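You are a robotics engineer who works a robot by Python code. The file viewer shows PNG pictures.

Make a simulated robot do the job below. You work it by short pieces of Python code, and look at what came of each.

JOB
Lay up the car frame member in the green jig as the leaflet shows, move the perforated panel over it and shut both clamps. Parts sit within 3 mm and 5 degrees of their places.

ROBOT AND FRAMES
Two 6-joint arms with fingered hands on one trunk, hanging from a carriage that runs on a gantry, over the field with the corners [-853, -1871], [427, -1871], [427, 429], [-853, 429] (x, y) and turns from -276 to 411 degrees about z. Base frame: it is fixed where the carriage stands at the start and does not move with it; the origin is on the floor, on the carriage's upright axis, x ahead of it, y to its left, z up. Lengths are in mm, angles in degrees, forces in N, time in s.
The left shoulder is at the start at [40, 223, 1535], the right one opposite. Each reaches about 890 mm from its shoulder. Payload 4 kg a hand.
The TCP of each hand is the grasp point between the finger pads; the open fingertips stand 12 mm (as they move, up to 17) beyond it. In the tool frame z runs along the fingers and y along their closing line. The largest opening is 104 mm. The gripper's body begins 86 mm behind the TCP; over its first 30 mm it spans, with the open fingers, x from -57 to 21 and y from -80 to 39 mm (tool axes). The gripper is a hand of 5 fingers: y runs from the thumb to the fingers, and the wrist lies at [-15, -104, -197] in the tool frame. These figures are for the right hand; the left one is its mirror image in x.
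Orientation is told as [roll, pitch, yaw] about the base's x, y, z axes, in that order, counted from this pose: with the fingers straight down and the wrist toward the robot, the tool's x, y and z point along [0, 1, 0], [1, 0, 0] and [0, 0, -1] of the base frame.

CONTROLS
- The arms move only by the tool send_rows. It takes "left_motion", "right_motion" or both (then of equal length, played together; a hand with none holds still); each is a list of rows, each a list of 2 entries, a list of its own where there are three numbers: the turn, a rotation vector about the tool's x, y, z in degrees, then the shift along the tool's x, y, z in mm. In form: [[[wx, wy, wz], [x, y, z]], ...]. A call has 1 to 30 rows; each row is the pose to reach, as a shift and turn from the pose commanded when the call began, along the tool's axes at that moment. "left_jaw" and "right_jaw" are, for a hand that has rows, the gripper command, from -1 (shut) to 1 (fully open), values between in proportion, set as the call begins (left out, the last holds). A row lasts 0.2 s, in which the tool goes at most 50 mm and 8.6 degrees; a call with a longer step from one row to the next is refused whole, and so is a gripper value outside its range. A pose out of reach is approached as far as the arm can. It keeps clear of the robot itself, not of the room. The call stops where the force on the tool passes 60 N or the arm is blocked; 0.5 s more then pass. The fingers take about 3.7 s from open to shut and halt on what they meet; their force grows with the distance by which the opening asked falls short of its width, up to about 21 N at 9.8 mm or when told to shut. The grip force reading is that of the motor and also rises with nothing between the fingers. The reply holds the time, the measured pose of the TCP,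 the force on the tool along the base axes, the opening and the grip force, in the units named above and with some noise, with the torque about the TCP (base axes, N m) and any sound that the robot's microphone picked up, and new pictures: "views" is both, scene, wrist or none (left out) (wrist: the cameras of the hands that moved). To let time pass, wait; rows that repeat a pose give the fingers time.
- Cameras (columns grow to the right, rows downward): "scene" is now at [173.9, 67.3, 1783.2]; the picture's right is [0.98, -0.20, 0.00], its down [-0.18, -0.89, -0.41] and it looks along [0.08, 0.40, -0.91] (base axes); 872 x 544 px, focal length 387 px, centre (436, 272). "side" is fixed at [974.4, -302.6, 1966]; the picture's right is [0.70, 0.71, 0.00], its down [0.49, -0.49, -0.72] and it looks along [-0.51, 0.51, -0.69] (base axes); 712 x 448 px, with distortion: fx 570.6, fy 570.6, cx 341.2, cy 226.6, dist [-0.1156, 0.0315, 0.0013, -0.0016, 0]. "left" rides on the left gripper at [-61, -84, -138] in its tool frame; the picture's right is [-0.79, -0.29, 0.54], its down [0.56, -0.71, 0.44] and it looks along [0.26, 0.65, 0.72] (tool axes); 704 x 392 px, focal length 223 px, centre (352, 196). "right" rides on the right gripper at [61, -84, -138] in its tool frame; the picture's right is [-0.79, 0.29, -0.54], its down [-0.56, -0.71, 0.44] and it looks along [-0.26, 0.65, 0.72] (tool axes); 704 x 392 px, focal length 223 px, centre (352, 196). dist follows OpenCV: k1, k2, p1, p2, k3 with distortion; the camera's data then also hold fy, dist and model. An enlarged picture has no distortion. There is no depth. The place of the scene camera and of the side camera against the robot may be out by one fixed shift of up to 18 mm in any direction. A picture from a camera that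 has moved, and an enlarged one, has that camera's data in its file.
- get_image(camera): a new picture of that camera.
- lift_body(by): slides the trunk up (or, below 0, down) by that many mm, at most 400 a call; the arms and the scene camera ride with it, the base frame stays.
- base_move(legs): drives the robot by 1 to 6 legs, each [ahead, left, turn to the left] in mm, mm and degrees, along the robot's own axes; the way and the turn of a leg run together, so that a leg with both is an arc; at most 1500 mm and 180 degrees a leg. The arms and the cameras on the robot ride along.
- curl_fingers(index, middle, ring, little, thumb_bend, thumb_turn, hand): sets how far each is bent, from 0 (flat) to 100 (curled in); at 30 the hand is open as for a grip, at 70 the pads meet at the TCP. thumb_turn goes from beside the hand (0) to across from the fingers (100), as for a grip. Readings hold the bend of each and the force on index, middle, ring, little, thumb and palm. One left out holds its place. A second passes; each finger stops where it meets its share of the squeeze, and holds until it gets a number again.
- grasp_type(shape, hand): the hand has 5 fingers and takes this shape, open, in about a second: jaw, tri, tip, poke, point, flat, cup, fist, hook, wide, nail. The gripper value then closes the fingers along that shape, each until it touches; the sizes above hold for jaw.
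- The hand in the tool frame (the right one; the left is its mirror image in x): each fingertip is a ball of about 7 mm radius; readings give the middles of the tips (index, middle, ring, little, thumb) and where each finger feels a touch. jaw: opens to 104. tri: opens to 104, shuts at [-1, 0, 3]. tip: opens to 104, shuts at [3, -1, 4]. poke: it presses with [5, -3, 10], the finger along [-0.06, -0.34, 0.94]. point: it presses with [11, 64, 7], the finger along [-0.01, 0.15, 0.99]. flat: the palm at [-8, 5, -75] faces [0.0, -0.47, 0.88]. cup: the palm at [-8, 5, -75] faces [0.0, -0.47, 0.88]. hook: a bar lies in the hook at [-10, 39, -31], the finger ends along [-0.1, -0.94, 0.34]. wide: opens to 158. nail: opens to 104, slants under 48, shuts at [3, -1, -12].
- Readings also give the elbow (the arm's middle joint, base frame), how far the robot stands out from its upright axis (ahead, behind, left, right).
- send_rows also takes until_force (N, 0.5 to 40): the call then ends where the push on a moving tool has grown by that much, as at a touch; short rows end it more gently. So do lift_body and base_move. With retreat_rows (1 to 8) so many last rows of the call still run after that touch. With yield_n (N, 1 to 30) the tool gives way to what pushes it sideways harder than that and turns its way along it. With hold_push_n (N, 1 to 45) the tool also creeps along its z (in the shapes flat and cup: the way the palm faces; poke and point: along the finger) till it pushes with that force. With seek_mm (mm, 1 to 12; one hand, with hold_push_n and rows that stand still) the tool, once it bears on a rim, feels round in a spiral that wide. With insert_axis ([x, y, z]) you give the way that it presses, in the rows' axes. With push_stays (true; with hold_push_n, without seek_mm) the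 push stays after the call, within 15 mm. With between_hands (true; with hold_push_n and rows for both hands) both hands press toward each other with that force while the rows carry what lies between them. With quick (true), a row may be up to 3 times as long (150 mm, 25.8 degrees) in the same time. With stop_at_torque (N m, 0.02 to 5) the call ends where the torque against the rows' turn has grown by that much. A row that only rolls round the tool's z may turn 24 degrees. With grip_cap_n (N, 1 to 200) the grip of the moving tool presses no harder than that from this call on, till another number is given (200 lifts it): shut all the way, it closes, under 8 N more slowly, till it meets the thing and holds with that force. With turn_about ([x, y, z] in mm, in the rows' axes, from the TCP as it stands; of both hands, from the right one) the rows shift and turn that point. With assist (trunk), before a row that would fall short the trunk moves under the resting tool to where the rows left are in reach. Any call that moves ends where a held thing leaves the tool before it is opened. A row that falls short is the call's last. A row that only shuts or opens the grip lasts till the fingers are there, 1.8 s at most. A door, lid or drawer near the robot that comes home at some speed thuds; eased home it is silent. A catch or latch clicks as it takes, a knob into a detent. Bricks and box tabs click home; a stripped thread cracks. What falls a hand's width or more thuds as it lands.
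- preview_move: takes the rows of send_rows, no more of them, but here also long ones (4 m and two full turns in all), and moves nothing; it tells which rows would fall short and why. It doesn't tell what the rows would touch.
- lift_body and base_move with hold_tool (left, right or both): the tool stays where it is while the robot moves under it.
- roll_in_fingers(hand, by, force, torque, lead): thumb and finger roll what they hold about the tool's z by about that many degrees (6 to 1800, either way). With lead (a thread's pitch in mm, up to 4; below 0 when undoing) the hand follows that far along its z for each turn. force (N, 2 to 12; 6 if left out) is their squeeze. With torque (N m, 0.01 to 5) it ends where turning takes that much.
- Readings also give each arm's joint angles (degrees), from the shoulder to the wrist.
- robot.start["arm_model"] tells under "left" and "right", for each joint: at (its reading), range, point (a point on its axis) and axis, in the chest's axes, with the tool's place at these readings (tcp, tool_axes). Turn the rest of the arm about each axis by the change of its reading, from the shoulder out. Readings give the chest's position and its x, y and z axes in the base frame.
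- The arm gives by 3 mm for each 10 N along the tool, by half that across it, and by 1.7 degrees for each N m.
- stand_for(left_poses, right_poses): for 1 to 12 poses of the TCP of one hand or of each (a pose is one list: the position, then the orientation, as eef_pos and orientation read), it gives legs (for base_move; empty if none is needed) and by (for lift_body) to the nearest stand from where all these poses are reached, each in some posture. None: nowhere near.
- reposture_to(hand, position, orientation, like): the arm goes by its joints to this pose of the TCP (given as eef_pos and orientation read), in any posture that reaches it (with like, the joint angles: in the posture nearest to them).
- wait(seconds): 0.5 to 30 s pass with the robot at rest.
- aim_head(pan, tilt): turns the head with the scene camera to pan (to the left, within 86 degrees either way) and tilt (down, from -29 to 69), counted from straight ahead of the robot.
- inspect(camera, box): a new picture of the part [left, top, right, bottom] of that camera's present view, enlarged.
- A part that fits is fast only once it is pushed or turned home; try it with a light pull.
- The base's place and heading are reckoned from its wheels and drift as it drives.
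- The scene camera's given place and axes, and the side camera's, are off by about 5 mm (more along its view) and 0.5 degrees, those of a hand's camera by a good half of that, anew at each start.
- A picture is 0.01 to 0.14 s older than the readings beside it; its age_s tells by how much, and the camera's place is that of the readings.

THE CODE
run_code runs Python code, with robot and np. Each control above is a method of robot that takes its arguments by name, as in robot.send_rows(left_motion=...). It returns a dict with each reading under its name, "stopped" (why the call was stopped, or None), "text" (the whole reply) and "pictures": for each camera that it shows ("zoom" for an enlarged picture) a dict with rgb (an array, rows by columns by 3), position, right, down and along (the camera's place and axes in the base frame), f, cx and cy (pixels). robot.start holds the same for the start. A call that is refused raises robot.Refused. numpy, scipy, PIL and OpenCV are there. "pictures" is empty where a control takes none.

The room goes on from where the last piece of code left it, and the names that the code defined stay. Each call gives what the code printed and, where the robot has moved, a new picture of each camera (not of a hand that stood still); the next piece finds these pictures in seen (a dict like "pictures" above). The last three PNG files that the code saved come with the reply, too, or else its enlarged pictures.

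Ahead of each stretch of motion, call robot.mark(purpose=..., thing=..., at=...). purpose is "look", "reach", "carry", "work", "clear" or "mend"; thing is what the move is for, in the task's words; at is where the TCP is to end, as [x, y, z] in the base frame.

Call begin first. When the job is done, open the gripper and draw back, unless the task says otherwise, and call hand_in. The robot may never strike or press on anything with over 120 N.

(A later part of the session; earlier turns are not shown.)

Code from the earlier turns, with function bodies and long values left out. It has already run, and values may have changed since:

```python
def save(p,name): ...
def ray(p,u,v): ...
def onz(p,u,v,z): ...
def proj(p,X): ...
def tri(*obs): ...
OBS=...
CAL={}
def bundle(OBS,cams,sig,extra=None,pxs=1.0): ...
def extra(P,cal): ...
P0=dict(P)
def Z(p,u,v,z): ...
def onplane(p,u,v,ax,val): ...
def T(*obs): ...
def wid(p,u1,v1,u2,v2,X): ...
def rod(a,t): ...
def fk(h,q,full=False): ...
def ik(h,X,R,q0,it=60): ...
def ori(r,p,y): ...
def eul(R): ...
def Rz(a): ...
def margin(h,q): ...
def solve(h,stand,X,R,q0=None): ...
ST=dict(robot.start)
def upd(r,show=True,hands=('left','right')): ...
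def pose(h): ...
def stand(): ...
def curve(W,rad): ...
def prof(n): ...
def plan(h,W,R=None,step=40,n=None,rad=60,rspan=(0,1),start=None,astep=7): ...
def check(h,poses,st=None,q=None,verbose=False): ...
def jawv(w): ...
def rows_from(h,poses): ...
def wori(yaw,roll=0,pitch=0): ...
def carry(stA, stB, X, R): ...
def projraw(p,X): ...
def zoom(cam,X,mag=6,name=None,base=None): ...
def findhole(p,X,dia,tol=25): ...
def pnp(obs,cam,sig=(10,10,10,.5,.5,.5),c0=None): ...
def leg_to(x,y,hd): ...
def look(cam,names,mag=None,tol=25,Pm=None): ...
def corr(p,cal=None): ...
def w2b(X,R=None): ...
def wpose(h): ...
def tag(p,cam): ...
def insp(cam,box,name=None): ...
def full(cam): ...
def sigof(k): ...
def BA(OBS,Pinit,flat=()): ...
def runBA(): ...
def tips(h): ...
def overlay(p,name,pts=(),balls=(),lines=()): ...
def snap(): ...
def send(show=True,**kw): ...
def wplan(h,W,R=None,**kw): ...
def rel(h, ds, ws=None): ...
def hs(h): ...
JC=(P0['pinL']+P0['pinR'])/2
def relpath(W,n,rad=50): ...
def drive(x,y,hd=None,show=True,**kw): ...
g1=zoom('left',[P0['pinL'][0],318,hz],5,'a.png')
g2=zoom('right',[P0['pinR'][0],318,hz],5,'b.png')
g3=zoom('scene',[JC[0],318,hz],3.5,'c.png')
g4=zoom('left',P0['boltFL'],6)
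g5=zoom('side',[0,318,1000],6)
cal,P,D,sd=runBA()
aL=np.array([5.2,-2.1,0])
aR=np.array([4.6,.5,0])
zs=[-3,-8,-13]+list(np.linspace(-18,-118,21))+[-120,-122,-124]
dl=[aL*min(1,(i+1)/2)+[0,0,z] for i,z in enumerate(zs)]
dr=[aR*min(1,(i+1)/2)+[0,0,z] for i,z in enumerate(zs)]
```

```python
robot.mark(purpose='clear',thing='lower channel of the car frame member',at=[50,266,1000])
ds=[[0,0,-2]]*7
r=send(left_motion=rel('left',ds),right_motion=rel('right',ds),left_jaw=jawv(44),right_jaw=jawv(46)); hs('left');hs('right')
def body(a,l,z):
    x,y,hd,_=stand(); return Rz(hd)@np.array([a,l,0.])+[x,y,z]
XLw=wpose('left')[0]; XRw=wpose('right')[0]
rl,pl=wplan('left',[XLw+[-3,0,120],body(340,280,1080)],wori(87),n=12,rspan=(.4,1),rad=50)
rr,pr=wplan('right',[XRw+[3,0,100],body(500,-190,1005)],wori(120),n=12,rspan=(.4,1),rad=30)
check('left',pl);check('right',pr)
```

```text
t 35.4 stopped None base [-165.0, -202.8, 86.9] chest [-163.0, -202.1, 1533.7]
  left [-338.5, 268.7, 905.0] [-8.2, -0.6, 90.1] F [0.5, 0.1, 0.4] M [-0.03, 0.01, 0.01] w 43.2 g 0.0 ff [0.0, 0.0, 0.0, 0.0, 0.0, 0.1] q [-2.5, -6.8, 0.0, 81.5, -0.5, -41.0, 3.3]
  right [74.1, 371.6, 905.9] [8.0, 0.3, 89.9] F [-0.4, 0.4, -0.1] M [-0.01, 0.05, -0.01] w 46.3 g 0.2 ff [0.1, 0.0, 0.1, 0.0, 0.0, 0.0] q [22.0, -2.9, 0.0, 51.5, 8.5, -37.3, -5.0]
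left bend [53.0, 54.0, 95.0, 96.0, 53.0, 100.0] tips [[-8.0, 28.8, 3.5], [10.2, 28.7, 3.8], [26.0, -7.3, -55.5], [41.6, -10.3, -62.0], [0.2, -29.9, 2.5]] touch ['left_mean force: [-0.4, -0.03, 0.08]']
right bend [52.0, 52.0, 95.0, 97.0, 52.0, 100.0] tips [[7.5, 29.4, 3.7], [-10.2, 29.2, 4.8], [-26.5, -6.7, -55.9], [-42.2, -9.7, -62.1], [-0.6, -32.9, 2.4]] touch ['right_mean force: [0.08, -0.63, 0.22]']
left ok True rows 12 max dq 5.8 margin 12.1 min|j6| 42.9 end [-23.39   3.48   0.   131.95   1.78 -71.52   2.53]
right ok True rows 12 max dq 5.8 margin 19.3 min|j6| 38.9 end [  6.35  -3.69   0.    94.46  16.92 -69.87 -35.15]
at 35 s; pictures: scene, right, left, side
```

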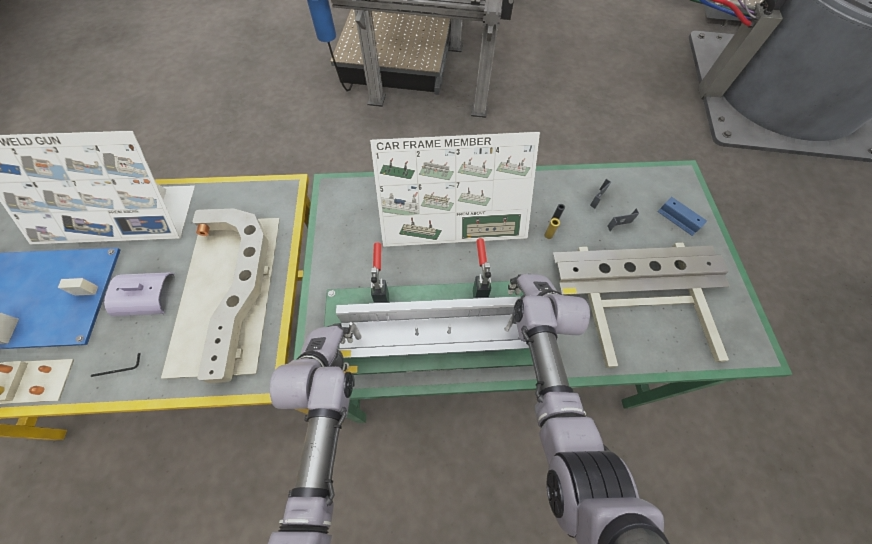

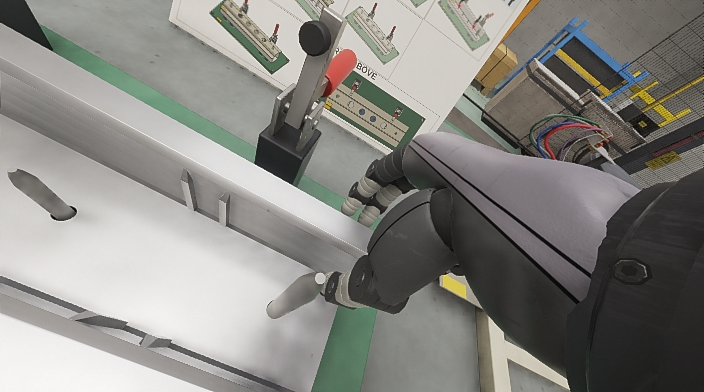

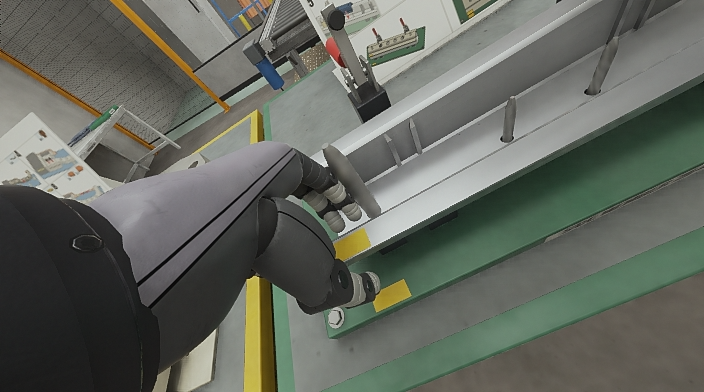

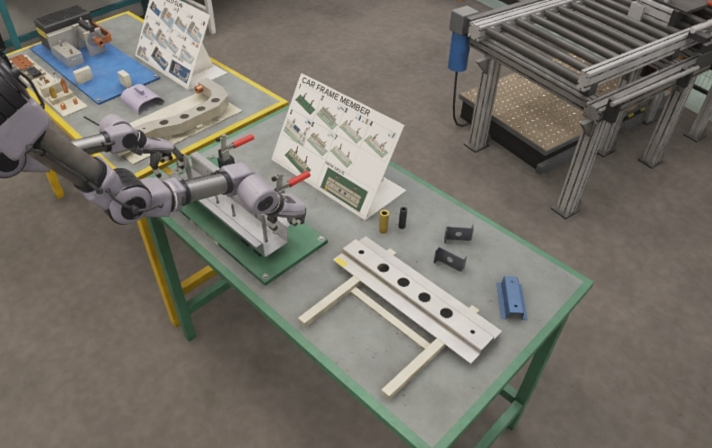

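```python
r=send(left_motion=rl,right_motion=rr)
def drive_tcp(h,X,hd=None,**kw):
    x,y,h0,_=stand(); hd=h0 if hd is None else hd
    v=Rz(hd-h0)@(pose(h)[0]-[x,y,0]); Xb=w2b([X[0],X[1],0])
    return drive(Xb[0]-v[0],Xb[1]-v[1],hd,**kw)
m1=zoom('scene',[JC[0],318,900],3.8,'a.png'); m2=zoom('side',[JC[0],318,900],4.5,'b.png')
robot.mark(purpose='reach',thing='black sleeve',at=[float(P0['black'][0]),float(P0['black'][1]),880])
r=drive_tcp('right',P0['black'])
g1=zoom('right',P0['black'],4); overlay(g1,'c.png',pts=[P0['black'],P0['gold']],balls=tips('right'))
```

```text
t 38.2 stopped None base [-165.0, -202.8, 86.9] chest [-163.0, -202.0, 1533.7]
  left [-426.8, 152.3, 1079.3] [-0.2, -0.2, 87.0] F [0.3, -0.3, -0.2] M [-0.01, 0.0, 0.02] w 43.6 g 0.1 ff [0.0, 0.0, 0.0, 0.1, 0.0, 0.0] q [-23.6, 4.1, 0.0, 131.7, 2.4, -70.8, 2.8]
  right [52.6, 287.3, 1005.0] [0.2, 0.2, 120.1] F [0.2, 0.9, 0.4] M [0.01, -0.01, -0.01] w 46.3 g 0.2 ff [0.1, 0.1, 0.0, 0.1, 0.1, 0.0] q [6.2, -3.5, 0.0, 94.5, 17.0, -70.0, -35.0]
t 41.0 stopped None base [30.1, 177.1, 86.6] chest [32.4, 173.6, 1534.5]
  left [-230.2, 528.7, 1079.8] [-0.3, -0.1, 86.9] F [0.2, -1.0, -0.1] M [-0.03, 0.01, -0.01] w 43.6 g 0.1 ff [0.1, 0.1, 0.0, 0.1, 0.0, 0.0] q [-23.5, 4.1, 0.0, 131.6, 2.4, -70.9, 2.8]
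  right [247.3, 663.1, 1005.4] [0.2, 0.2, 120.0] F [0.0, 0.4, -1.3] M [0.0, -0.01, -0.03] w 46.3 g 0.0 ff [0.1, 0.0, 0.0, 0.1, 0.0, 0.0] q [6.2, -3.6, 0.0, 94.5, 16.9, -70.0, -34.9]
at 41 s; pictures: scene, right, left, side, a.png, b.png, c.png
```

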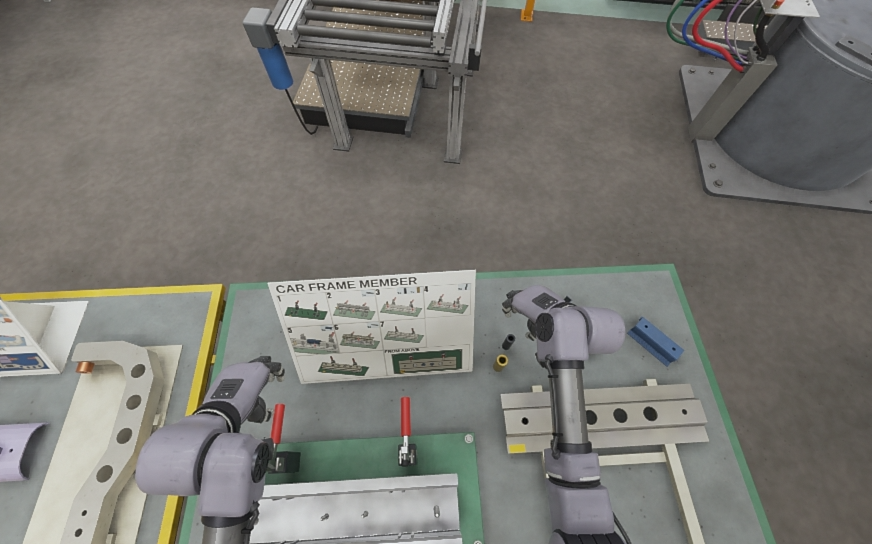

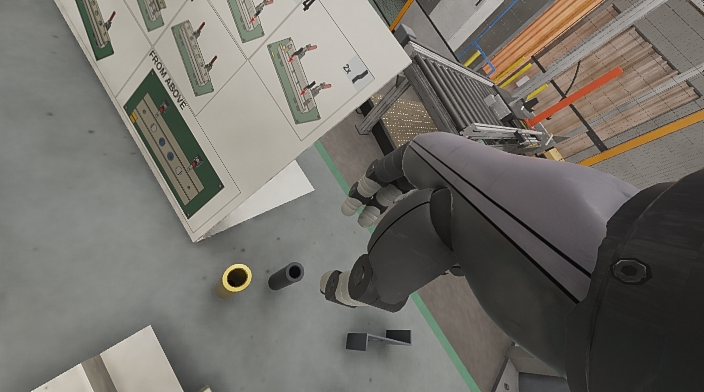

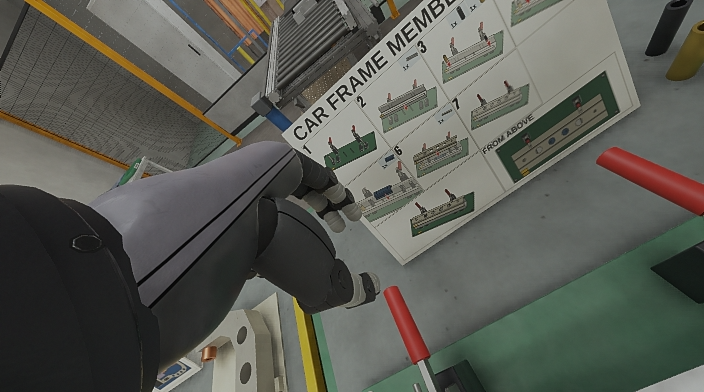

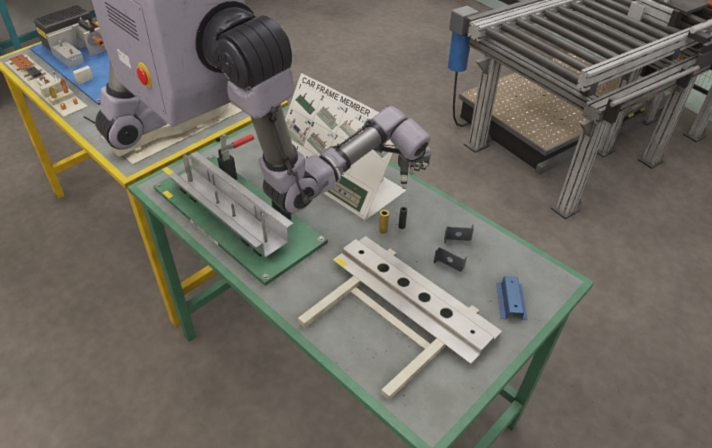

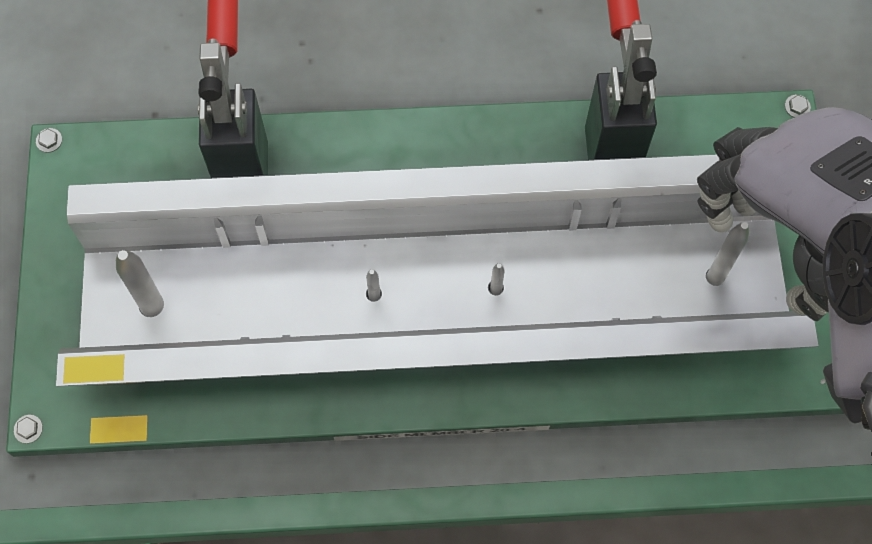

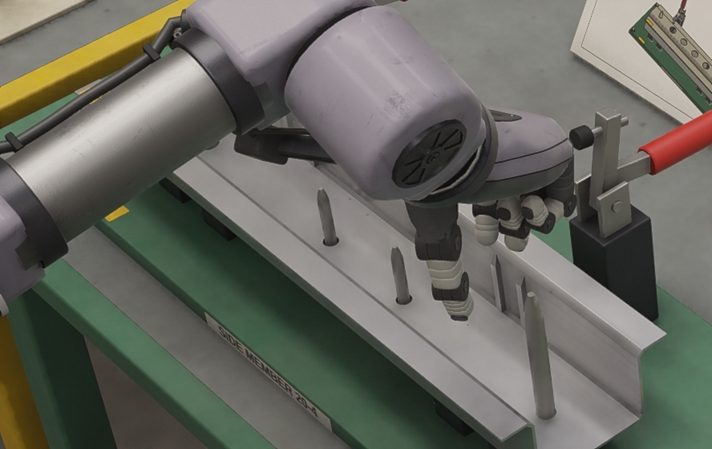

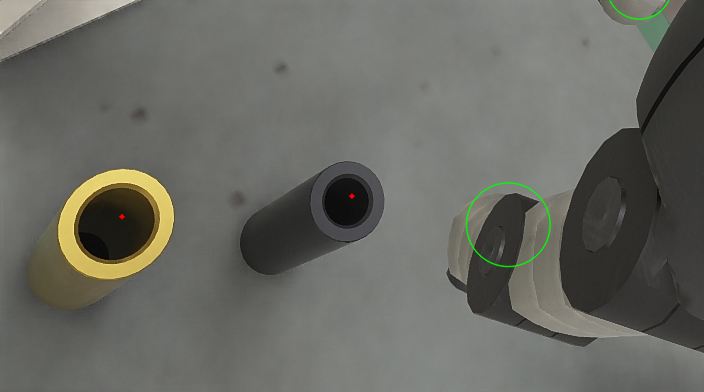

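```python
OBS['black'].append((g1,346.5,201)); OBS['gold'].append((g1,116.5,224))
OBS['pinL'].append((m1,123,254.5));OBS['pinR'].append((m1,745,225));OBS['spL'].append((m1,372,271));OBS['spR'].append((m1,499,264.5))
OBS['j_BR']=[(m2,667,335)]
for n,o in look('scene',['pan_h1','pan_o4','pan_h2','blue1','blue2']).items(): OBS[n].append(o)
cal,P,D,sd=runBA()
for k in ['shift','scene','left','right','d1','d2','d3']: print(k,cal[k])
for n in ['pinL','spL','spR','pinR','black','gold']: print(n,P[n],D[n])
print('flange z',onplane(m2,667,335,0,P0['pinR'][0]+45.2),Z(m1,69,185,916.5),Z(m1,56,386,916.5),Z(m1,817,347,916.5))
print(wpose('right')[0])
```

```text
scene pan_h1 [0.76 0.08 0.  ]
scene pan_o4 [0.75 0.18 0.  ]
scene pan_h2 [0.76 0.15 0.  ]
scene blue1 [0.6  0.17 0.  ]
scene blue2 [0.74 0.19 0.  ]
shift [ 2.2  -5.66  9.33]
scene [ 1.51 -3.46  3.75  0.17  0.42 -0.17]
left [ 1.36 -2.25 -1.8   0.2   0.06  0.08]
right [-1.55  1.16  3.19  0.08  0.15 -0.17]
d1 [0.01 0.23 0.01]
d2 [-0.13 -0.59  0.  ]
d3 [-0.53  0.71 -0.03]
pinL [-317.72  317.39  960.4 ] [0.21, 0.11, 0.16]
spL [-172.88  317.64  906.32] [0.11, 0.02, 0.07, 0.08]
spR [-93.04 317.61 906.31] [0.21, 0.02, 0.35]
pinR [ 52.1  317.92 960.41] [0.14, 0.1, 0.06, 0.01, 0.28]
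black [249.54 662.47 888.42] [0.14, 0.2, 0.25, 0.21]
gold [222.26 611.1  888.41] [0.03, 0.08, 0.06, 0.16]
flange z [ 97.3  381.91 914.98] [-363.05  380.63  916.5 ] [-362.93  252.18  916.5 ] [ 95.5  253.25 916.5 ]
[ 246.91  663.68 1005.4 ]
at 41 s; pictures: 153_zoom.png, 154_zoom.png, 155_zoom.png
```

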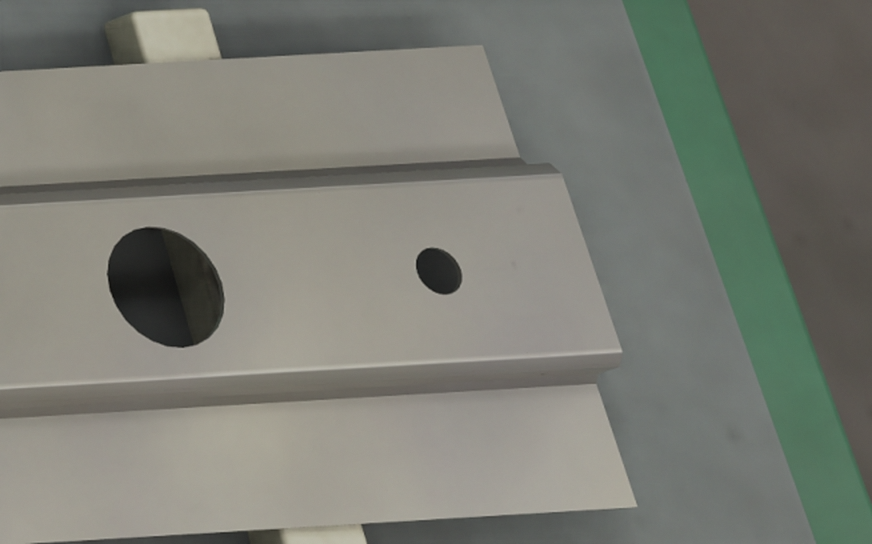

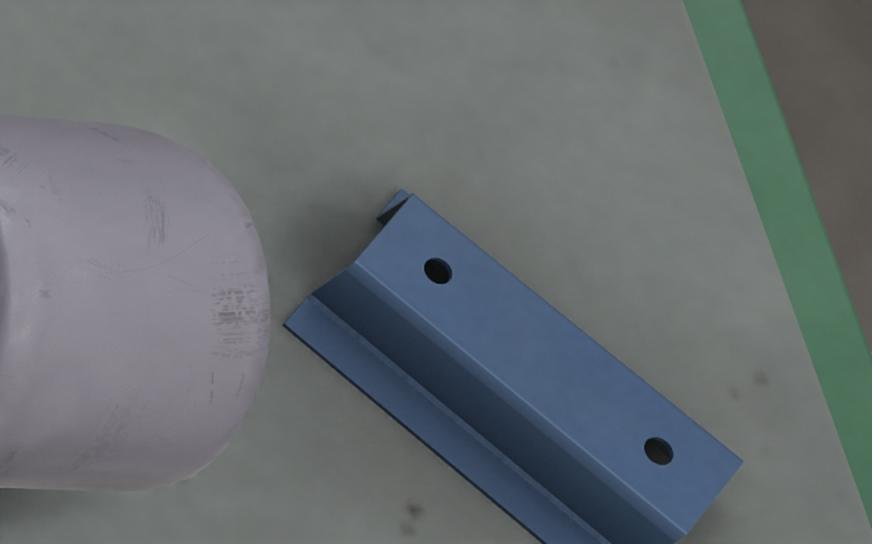

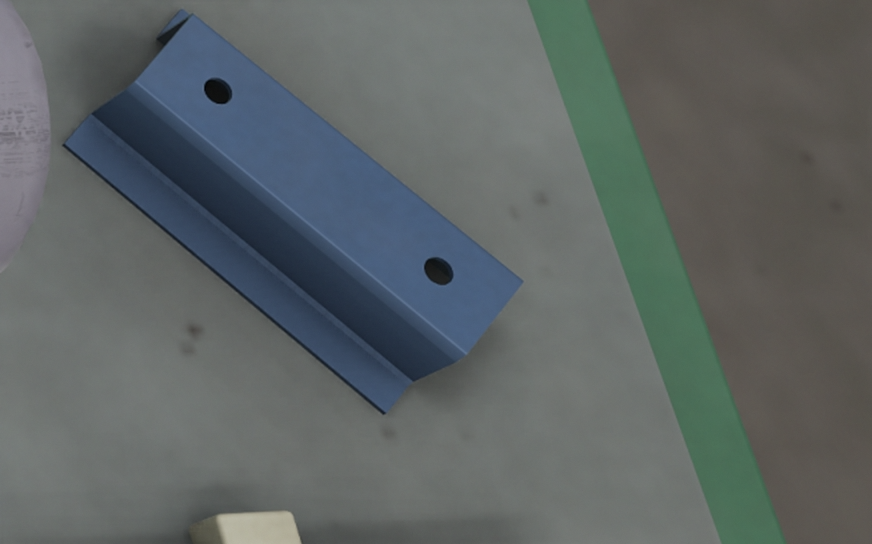

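```python
ZP={'ch_BL':896.3}
def BA(OBS,Pinit,flat=()):
    names=[n for n in OBS if len(OBS[n])>1]; keys=['shift']
    ob=[(n,p,u,v) for n in names for p,u,v in OBS[n]]
    def ks(p): return [k for k in [p['cam'],p.get('snap'),p.get('st') if p['cam']!='side' else None,'shift' if p['cam'] in('scene','side') else None] if k]
    for n,p,u,v in ob:
        for k in ks(p):
            if k not in keys: keys.append(k)
    sl={};x0=[];i=0
    for k in keys: m=len(sigof(k)); sl[k]=slice(i,i+m); i+=m; x0+=list(CAL.get(k,np.zeros(m)))
    for n in names: sl['P'+n]=slice(i,i+3); i+=3; x0+=list(Pinit[n] if n in Pinit else T(*OBS[n])[0])
    x=np.array(x0,float); N=i
    def one(cal,X,p,u,v):
        q=corr(p,cal); d=(X-q['position'])@q['along']
        return (proj(q,X)-[u+.5,v+.5])/np.hypot(.7,.15*q['f']/d),d/q['f']*np.hypot(.7,.15*q['f']/d)
    for it in range(3):
        cal={k:x[sl[k]].copy() for k in keys}; H=np.zeros((N,N)); g=np.zeros(N); D={}
        for n,p,u,v in ob:
            X=x[sl['P'+n]]; r,sc=one(cal,X,p,u,v); idx=[];J=[]
            D.setdefault(n,[]).append(round(float(np.linalg.norm(r)*sc),2))
            for k in ks(p):
                for j in range(len(cal[k])):
                    cal[k][j]+=1e-3; J.append((one(cal,X,p,u,v)[0]-r)/1e-3); cal[k][j]-=1e-3; idx.append(sl[k].start+j)
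            for j in range(3): J.append((one(cal,X+np.eye(3)[j]*1e-3,p,u,v)[0]-r)/1e-3); idx.append(sl['P'+n].start+j)
            J=np.array(J); w=1/np.sqrt(1+(r@r)/4); H[np.ix_(idx,idx)]+=w*J@J.T; g[idx]+=w*J@r
        for k in keys:
            s=sigof(k); H[sl[k],sl[k]]+=np.diag(1/s**2); g[sl[k]]+=x[sl[k]]/s**2
        for grp in flat:
            idx=[sl['P'+n].start+2 for n in grp if n in names]; M=(np.eye(len(idx))-1/len(idx))/.2**2
            H[np.ix_(idx,idx)]+=M; g[idx]+=M@x[idx]
        for n,z in ZP.items(): i=sl['P'+n].start+2; H[i,i]+=1/.16; g[i]+=(x[i]-z)/.16
        x=x-np.linalg.solve(H,g)
    sd=np.sqrt(np.diag(np.linalg.inv(H)))
    return {k:x[sl[k]] for k in keys},{n:x[sl['P'+n]] for n in names},D,{k:sd[sl[k]] for k in sl}
cal,P,D,sd=runBA(); print(P0['black'],P0['pinR'],cal['right'])
Rg=wori(120); G=P0['black']+Rg@[1.2,0,11]
rr,pr=wplan('right',[G+[0,0,60],G],Rg,n=8,rspan=(0,.5)); check('right',pr)
r=send(right_motion=rr,right_jaw=jawv(42))
Xw,Rw=wpose('right'); print('in tool',Rw.T@(P0['black']-Xw))
r=send(right_motion=[[[0,0,0],[0,0,0]]]*3,right_jaw=-1,grip_cap_n=12); hs('right')
g1=zoom('right',P0['black']-[0,0,25],3); overlay(g1,'a.png',pts=[P0['black'],P0['black']-[0,0,70]],balls=tips('right'))
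```

```text
[249.5  662.25 889.32] [ 52.21 317.83 961.28] [-1.25  0.84  2.6   0.09  0.15 -0.17]
right ok True rows 8 max dq 5.0 margin 19.3 min|j6| 47.7 end [  9.76  -2.3    0.    67.32  23.61 -47.7  -45.1 ]
t 42.9 stopped None base [30.3, 177.5, 86.6] chest [32.5, 173.9, 1534.5]
  right [250.8, 660.1, 877.7] [0.2, 0.0, 120.1] F [0.5, -0.1, -0.2] M [0.03, 0.0, -0.01] w 42.3 g 0.1 ff [0.0, 0.0, 0.0, 0.0, 0.0, 0.1] q [9.9, -2.0, 0.0, 66.9, 24.0, -47.4, -44.9]
in tool [  0.     1.93 -11.62]
t 45.3 stopped None base [30.3, 177.5, 86.6] chest [32.5, 174.0, 1534.5]
  right [250.3, 661.5, 877.4] [0.1, -0.1, 120.1] F [-0.1, -0.1, 0.2] M [-0.01, 0.0, 0.0] w 14.4 g 12.2 ff [5.6, 6.0, 0.1, 0.1, 10.9, 0.0] q [9.9, -2.1, 0.0, 67.0, 23.8, -47.3, -44.8]
right bend [65.0, 64.0, 100.0, 100.0, 65.0, 100.0] tips [[6.4, 14.1, 3.6], [-10.4, 13.5, 4.1], [-27.0, -7.9, -63.2], [-41.6, -9.9, -68.4], [-0.1, -14.2, 2.9]] touch ['right_mean force: [0.04, 0.06, 0.02]', 'right_touch: [[3.7, 10.2, 4.2], [-7.5, 10.8, 4.2], -, -, [-0.6, -9.6, 2.3]]']
at 45 s; pictures: scene, right, side, a.png
```

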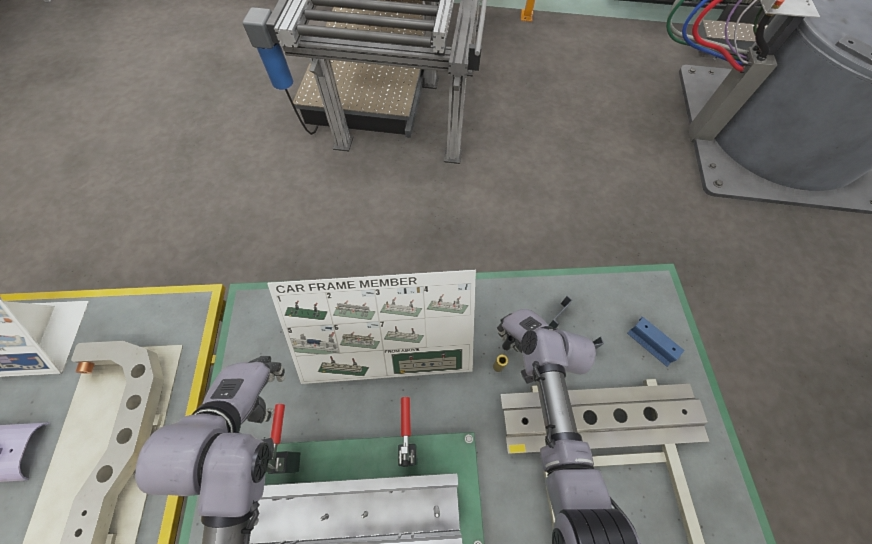

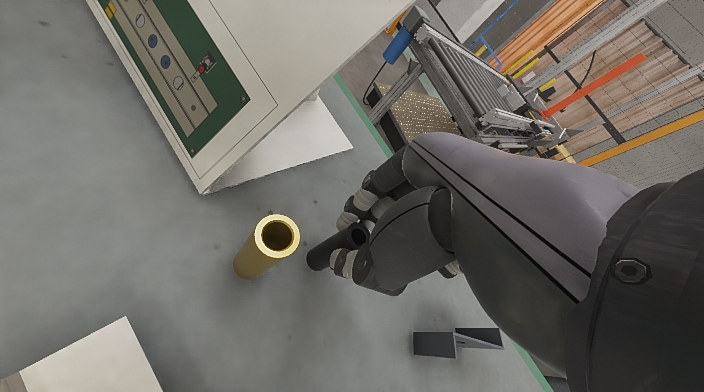

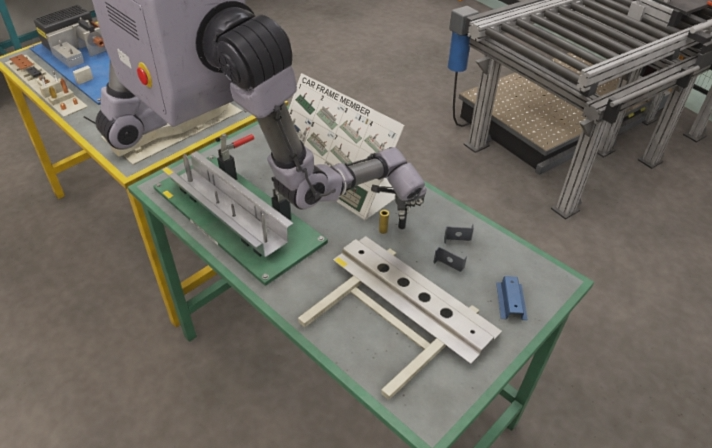

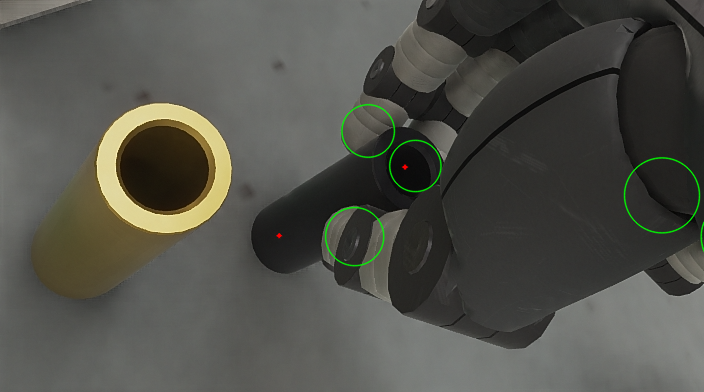

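```python
def circ(C,r,ax=(0,0,1)):
    ax=np.array(ax,float); ax/=np.linalg.norm(ax); a=np.cross(ax,[1,0,0.01]); a/=np.linalg.norm(a); b=np.cross(ax,a)
    return [np.array(C)+r*(np.cos(t)*a+np.sin(t)*b) for t in np.linspace(0,2*np.pi,40)]
def bright(p,g=0.6):
    q=dict(p); q['rgb']=(255*(p['rgb']/255.)**g); return q
robot.mark(purpose='carry',thing='black sleeve',at=[float(P0['pinR'][0]),float(P0['pinR'][1]),920])
r=send(right_motion=rel('right',relpath([[0,0,157]],8)))
r=drive_tcp('right',P0['pinR']); hs('right')
Xw,Rw=wpose('right'); top=Xw+Rw@[-1.5,1,-11.8]; bot=Xw+Rw@[-1.5,1,58.2]; print(top,bot)
g1=zoom('right',bot+[0,0,15],3.5); g2=zoom('scene',bot+[0,0,15],10); g3=zoom('side',bot+[0,0,15],10)
for g,n in zip([g1,g2,g3],'abc'): overlay(bright(g),n+'.png',pts=[P0['pinR']],lines=[circ(top,10.9),circ(bot,10.9)])
```

```text
t 46.9 stopped stopped in row 7 (right hand): the held thing left the tool; the commanded pose is now the measured one base [30.3, 177.5, 86.6] chest [32.5, 174.0, 1534.5]
  right [249.5, 661.1, 1014.7] [-0.1, -0.2, 120.0] F [0.5, -0.3, -0.3] M [0.01, -0.01, -0.01] w 5.6 g 0.1 ff [0.0, 0.1, 0.1, 0.0, 0.1, 0.0] q [5.6, -3.6, 0.0, 96.9, 16.8, -71.3, -34.6]
t 49.5 stopped None base [-159.3, -169.1, 86.8] chest [-159.6, -168.5, 1534.5]
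  left [-424.2, 186.8, 1080.3] [-0.3, -0.2, 87.0] F [-0.3, 0.8, -0.7] M [-0.02, -0.02, -0.01] w 43.6 g 0.0 ff [0.1, 0.0, 0.0, 0.0, 0.0, 0.0] q [-23.5, 4.1, 0.0, 131.6, 2.4, -70.9, 2.8]
  right [55.7, 318.2, 1015.8] [0.0, -0.1, 120.1] F [0.1, 0.9, 0.0] M [0.0, -0.03, 0.03] w 0.0 g 3.3 ff [0.0, 0.1, 0.0, 0.0, 0.0, 0.0] q [5.7, -3.6, 0.0, 96.9, 16.9, -71.5, -34.5]
right bend [69.0, 71.0, 98.0, 99.0, 70.0, 100.0] tips [[6.6, 6.6, 4.6], [-9.8, 4.2, 3.0], [-27.4, -5.5, -60.1], [-41.9, -9.3, -66.2], [-0.2, -3.8, 3.5]] touch []
[  55.95  320.37 1027.6 ] [ 55.89 320.47 957.6 ]
at 50 s; pictures: scene, right, left, side, a.png, b.png, c.png
```

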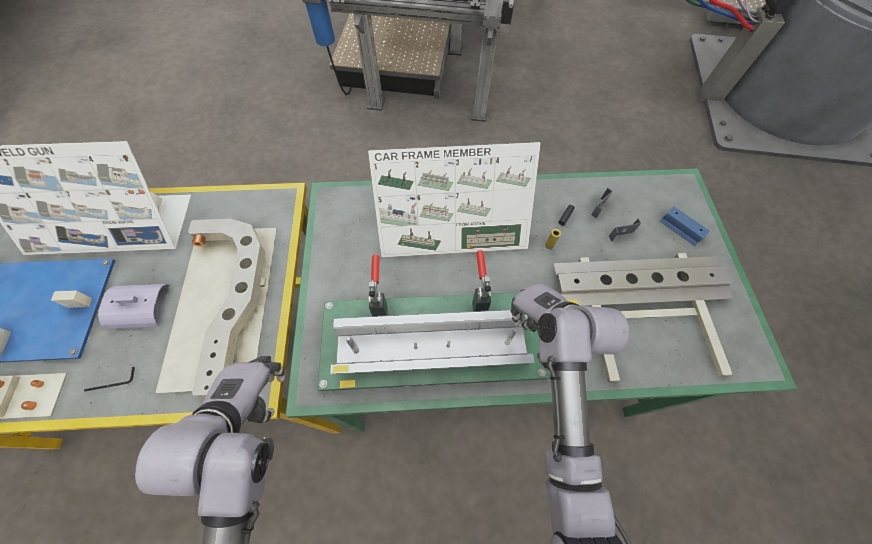

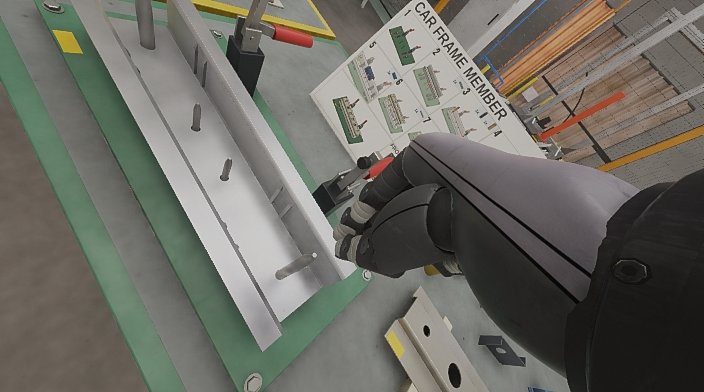

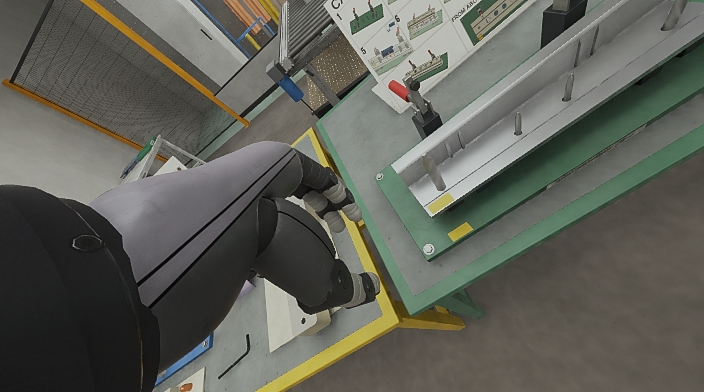

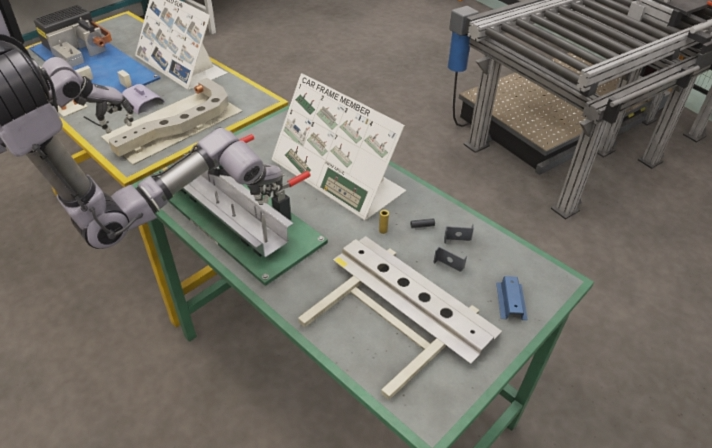

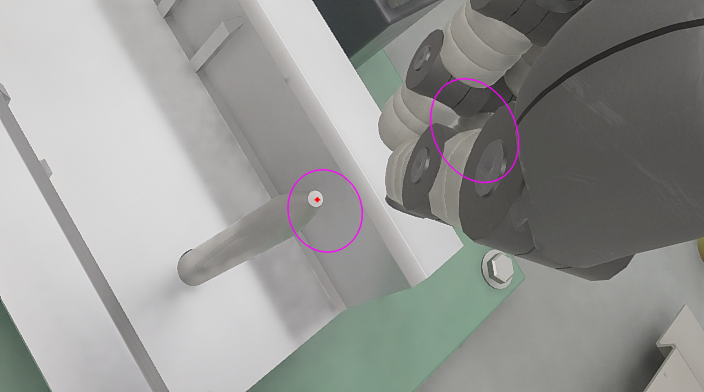

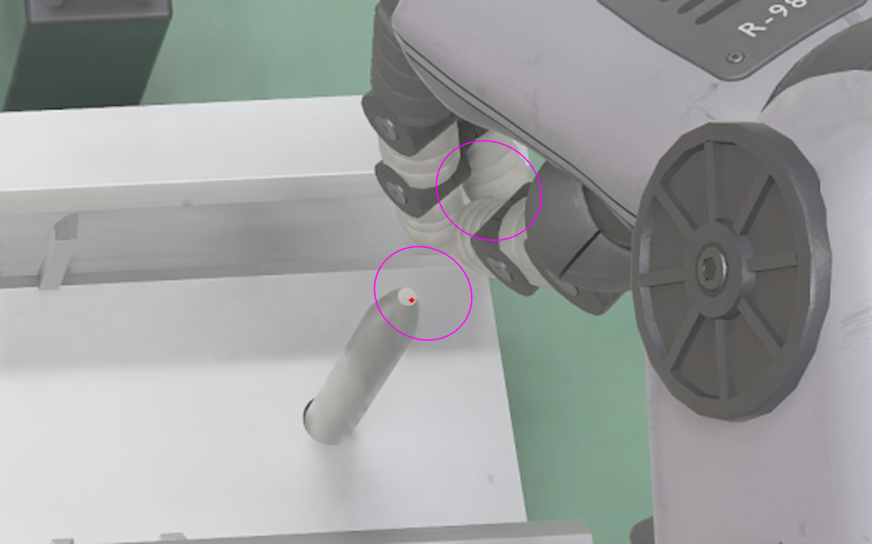

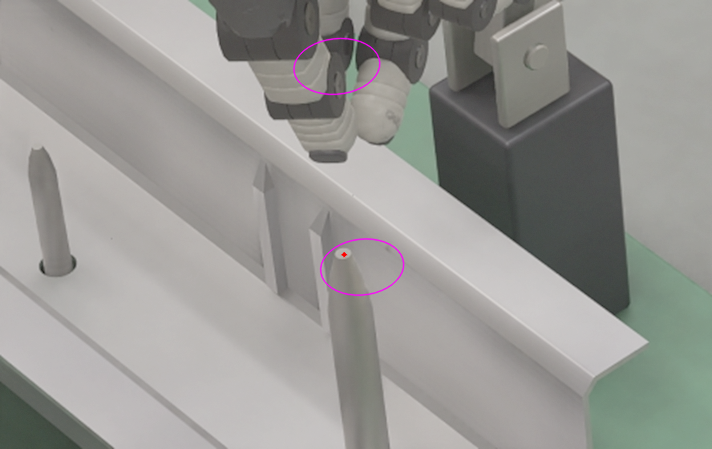

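```python
OBS['pinR']+= [(g1,315,198.5),(g2,407,297)]
cal,P,D,sd=runBA(); print(cal['d4'])
print([l for l in ST['text'].split('\n') if 'sound' in l or 'heard' in l])
X=[300,690,831]
g1=zoom('scene',X,7); g2=zoom('side',X,6)
for g,n in zip([g1,g2],'ab'): overlay(bright(g),n+'.png',pts=[P0[k] for k in ['gold','A1','A2','A3','A4','B1','B2','B3','B4']],lines=[circ(P0['black']-[0,0,70],10.9)])
```

```text
[0.01 0.21 0.  ]
[]
at 50 s; pictures: a.png, b.png
```

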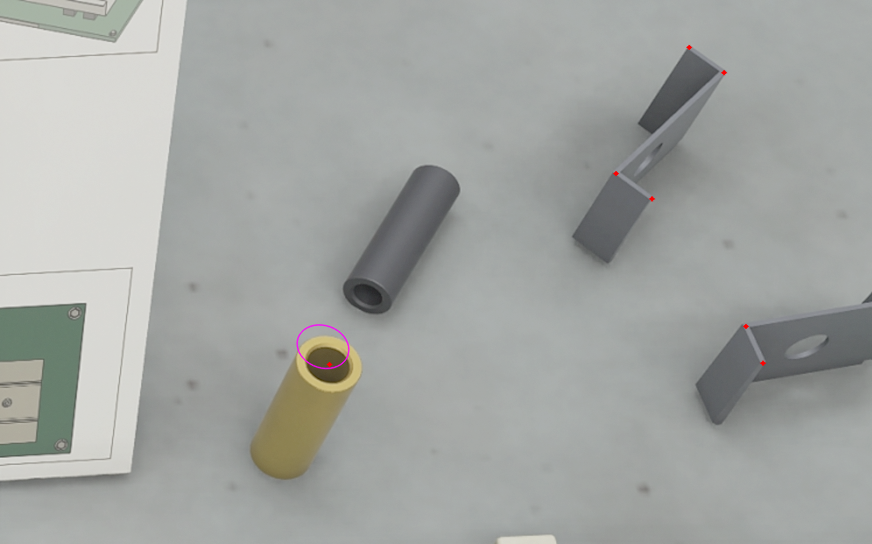

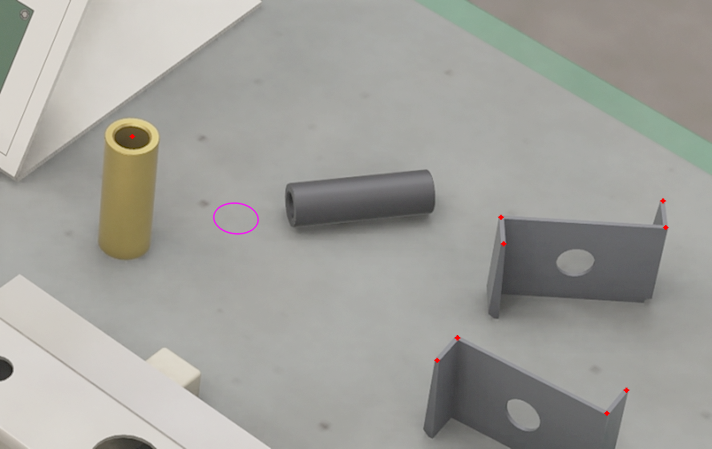

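```python
E1,e=T((g1,367.5,295),(g2,291.5,204.5)); print(E1,e)
E1=Z(g1,367.5,295,830.6); E2a=Z(g1,436,183,830.6); E2b=Z(g2,430,191,830.6); print(E1,E2a,E2b,np.linalg.norm(E2a-E1),np.degrees(np.arctan2(*(E2a-E1)[1::-1])))
print(ST['text'])
```

```text
[269.25 680.19 829.96] [0.0, 0.0]
[268.98 679.79 830.6 ] [310.01 735.69 830.6 ] [311.08 735.57 830.6 ] 69.3381552858066 53.72154632774078
time_s: 49.5
left_eef_pos: [-424.2, 186.8, 1080.3]
left_orientation: [-0.3, -0.2, 87.0]
left_ft_force: [-0.3, 0.8, -0.7]
left_moment: [-0.02, -0.02, -0.01]
left_grip_width: 43.6
left_grasp_force: 0.0
left_shape: tri
left_bend: [53.0, 54.0, 95.0, 96.0, 53.0, 100.0]
left_finger forces: [0.1, 0.0, 0.0, 0.0, 0.0, 0.0]
left_fingertips: [[-8.0, 28.8, 3.5], [10.2, 28.7, 3.8], [26.0, -7.3, -55.5], [41.6, -10.3, -62.0], [0.2, -29.9, 2.5]]
left_joint angles: [-23.5, 4.1, 0.0, 131.6, 2.4, -70.9, 2.8]
left_elbow: [-409.7, -223.8, 1209.3]
right_eef_pos: [55.7, 318.2, 1015.8]
right_orientation: [0.0, -0.1, 120.1]
right_ft_force: [0.1, 0.9, 0.0]
right_moment: [0.0, -0.03, 0.03]
right_grip_width: 0.0
right_grasp_force: 3.3
right_shape: tri
right_bend: [69.0, 71.0, 98.0, 99.0, 70.0, 100.0]
right_finger forces: [0.0, 0.1, 0.0, 0.0, 0.0, 0.0]
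right_fingertips: [[6.6, 6.6, 4.6], [-9.8, 4.2, 3.0], [-27.4, -5.5, -60.1], [-41.9, -9.3, -66.2], [-0.2, -3.8, 3.5]]
right_joint angles: [5.7, -3.6, 0.0, 96.9, 16.9, -71.5, -34.5]
right_elbow: [50.4, -73.8, 1196.9]
trunk travel left (down, up): [-708.0, 92.0]
robot x, y, heading: [-159.3, -169.1, 86.8]
stands out: [550.0, 131.0, 343.0, 308.0]
chest position: [-159.6, -168.5, 1534.5]
chest axes: [[0.0501, 0.9987, 0.0003], [-0.9987, 0.0501, -0.0002], [-0.0002, -0.0002, 1.0]]
head pan, tilt: [-0.1, 63.9]
at 50 s; pictures: none, as the robot has not moved
```

```python
def ok(r):
    if r['stopped']: raise RuntimeError(r['stopped']+' | '+str([l for l in r['text'].split('\n') if not l.startswith(('left','right','chest','head','trunk','robot','stands','time'))]))
    return r
ax=np.array([np.cos(np.radians(53.5)),np.sin(np.radians(53.5)),0]); SC=E1+35*ax; SC[2]=830.4
Rg=wori(143.5,-18); inh=np.array([-2.,0,2.4]); G=SC-Rg@inh; print(G)
robot.mark(purpose='mend',thing='black sleeve',at=G.tolist())
r=ok(drive_tcp('right',G,show=False))
rr,pr=wplan('right',[G+[0,0,45]],Rg,rspan=(0,.9)); q=check('right',pr)
r=ok(send(right_motion=rr,right_jaw=jawv(36),grip_cap_n=200)); hs('right')
g1=zoom('right',SC,3); g2=zoom('scene',SC,8)
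for g,n in zip([g1,g2],'ab'): overlay(bright(g),n+'.png',pts=[P0['gold']],lines=[circ(SC-35*ax,10.9,ax),circ(SC+35*ax,10.9,ax)])
```

```text
[288.23 705.8  832.06]
right ok True rows 7 max dq 9.5 margin 19.0 min|j6| 45.8 end [  6.57  -3.11   0.    70.82  26.54 -45.81 -76.43]
t 54.8 stopped None base [72.2, 221.0, 87.0] chest [71.9, 222.9, 1534.3]
  right [288.4, 704.1, 876.0] [-18.1, 0.1, 143.8] F [0.0, 0.2, 0.0] M [0.01, -0.03, -0.04] w 34.9 g 0.0 ff [0.1, 0.0, 0.2, 0.0, 0.0, 0.1] q [6.3, -2.7, 0.0, 70.9, 27.0, -45.9, -76.8]
right bend [56.0, 56.0, 95.0, 96.0, 57.0, 100.0] tips [[7.7, 25.2, 3.7], [-9.7, 26.3, 3.4], [-26.1, -7.2, -56.3], [-42.5, -10.3, -61.6], [-0.7, -25.4, 3.4]] touch []
at 55 s; pictures: scene, right, left, side, a.png, b.png
```

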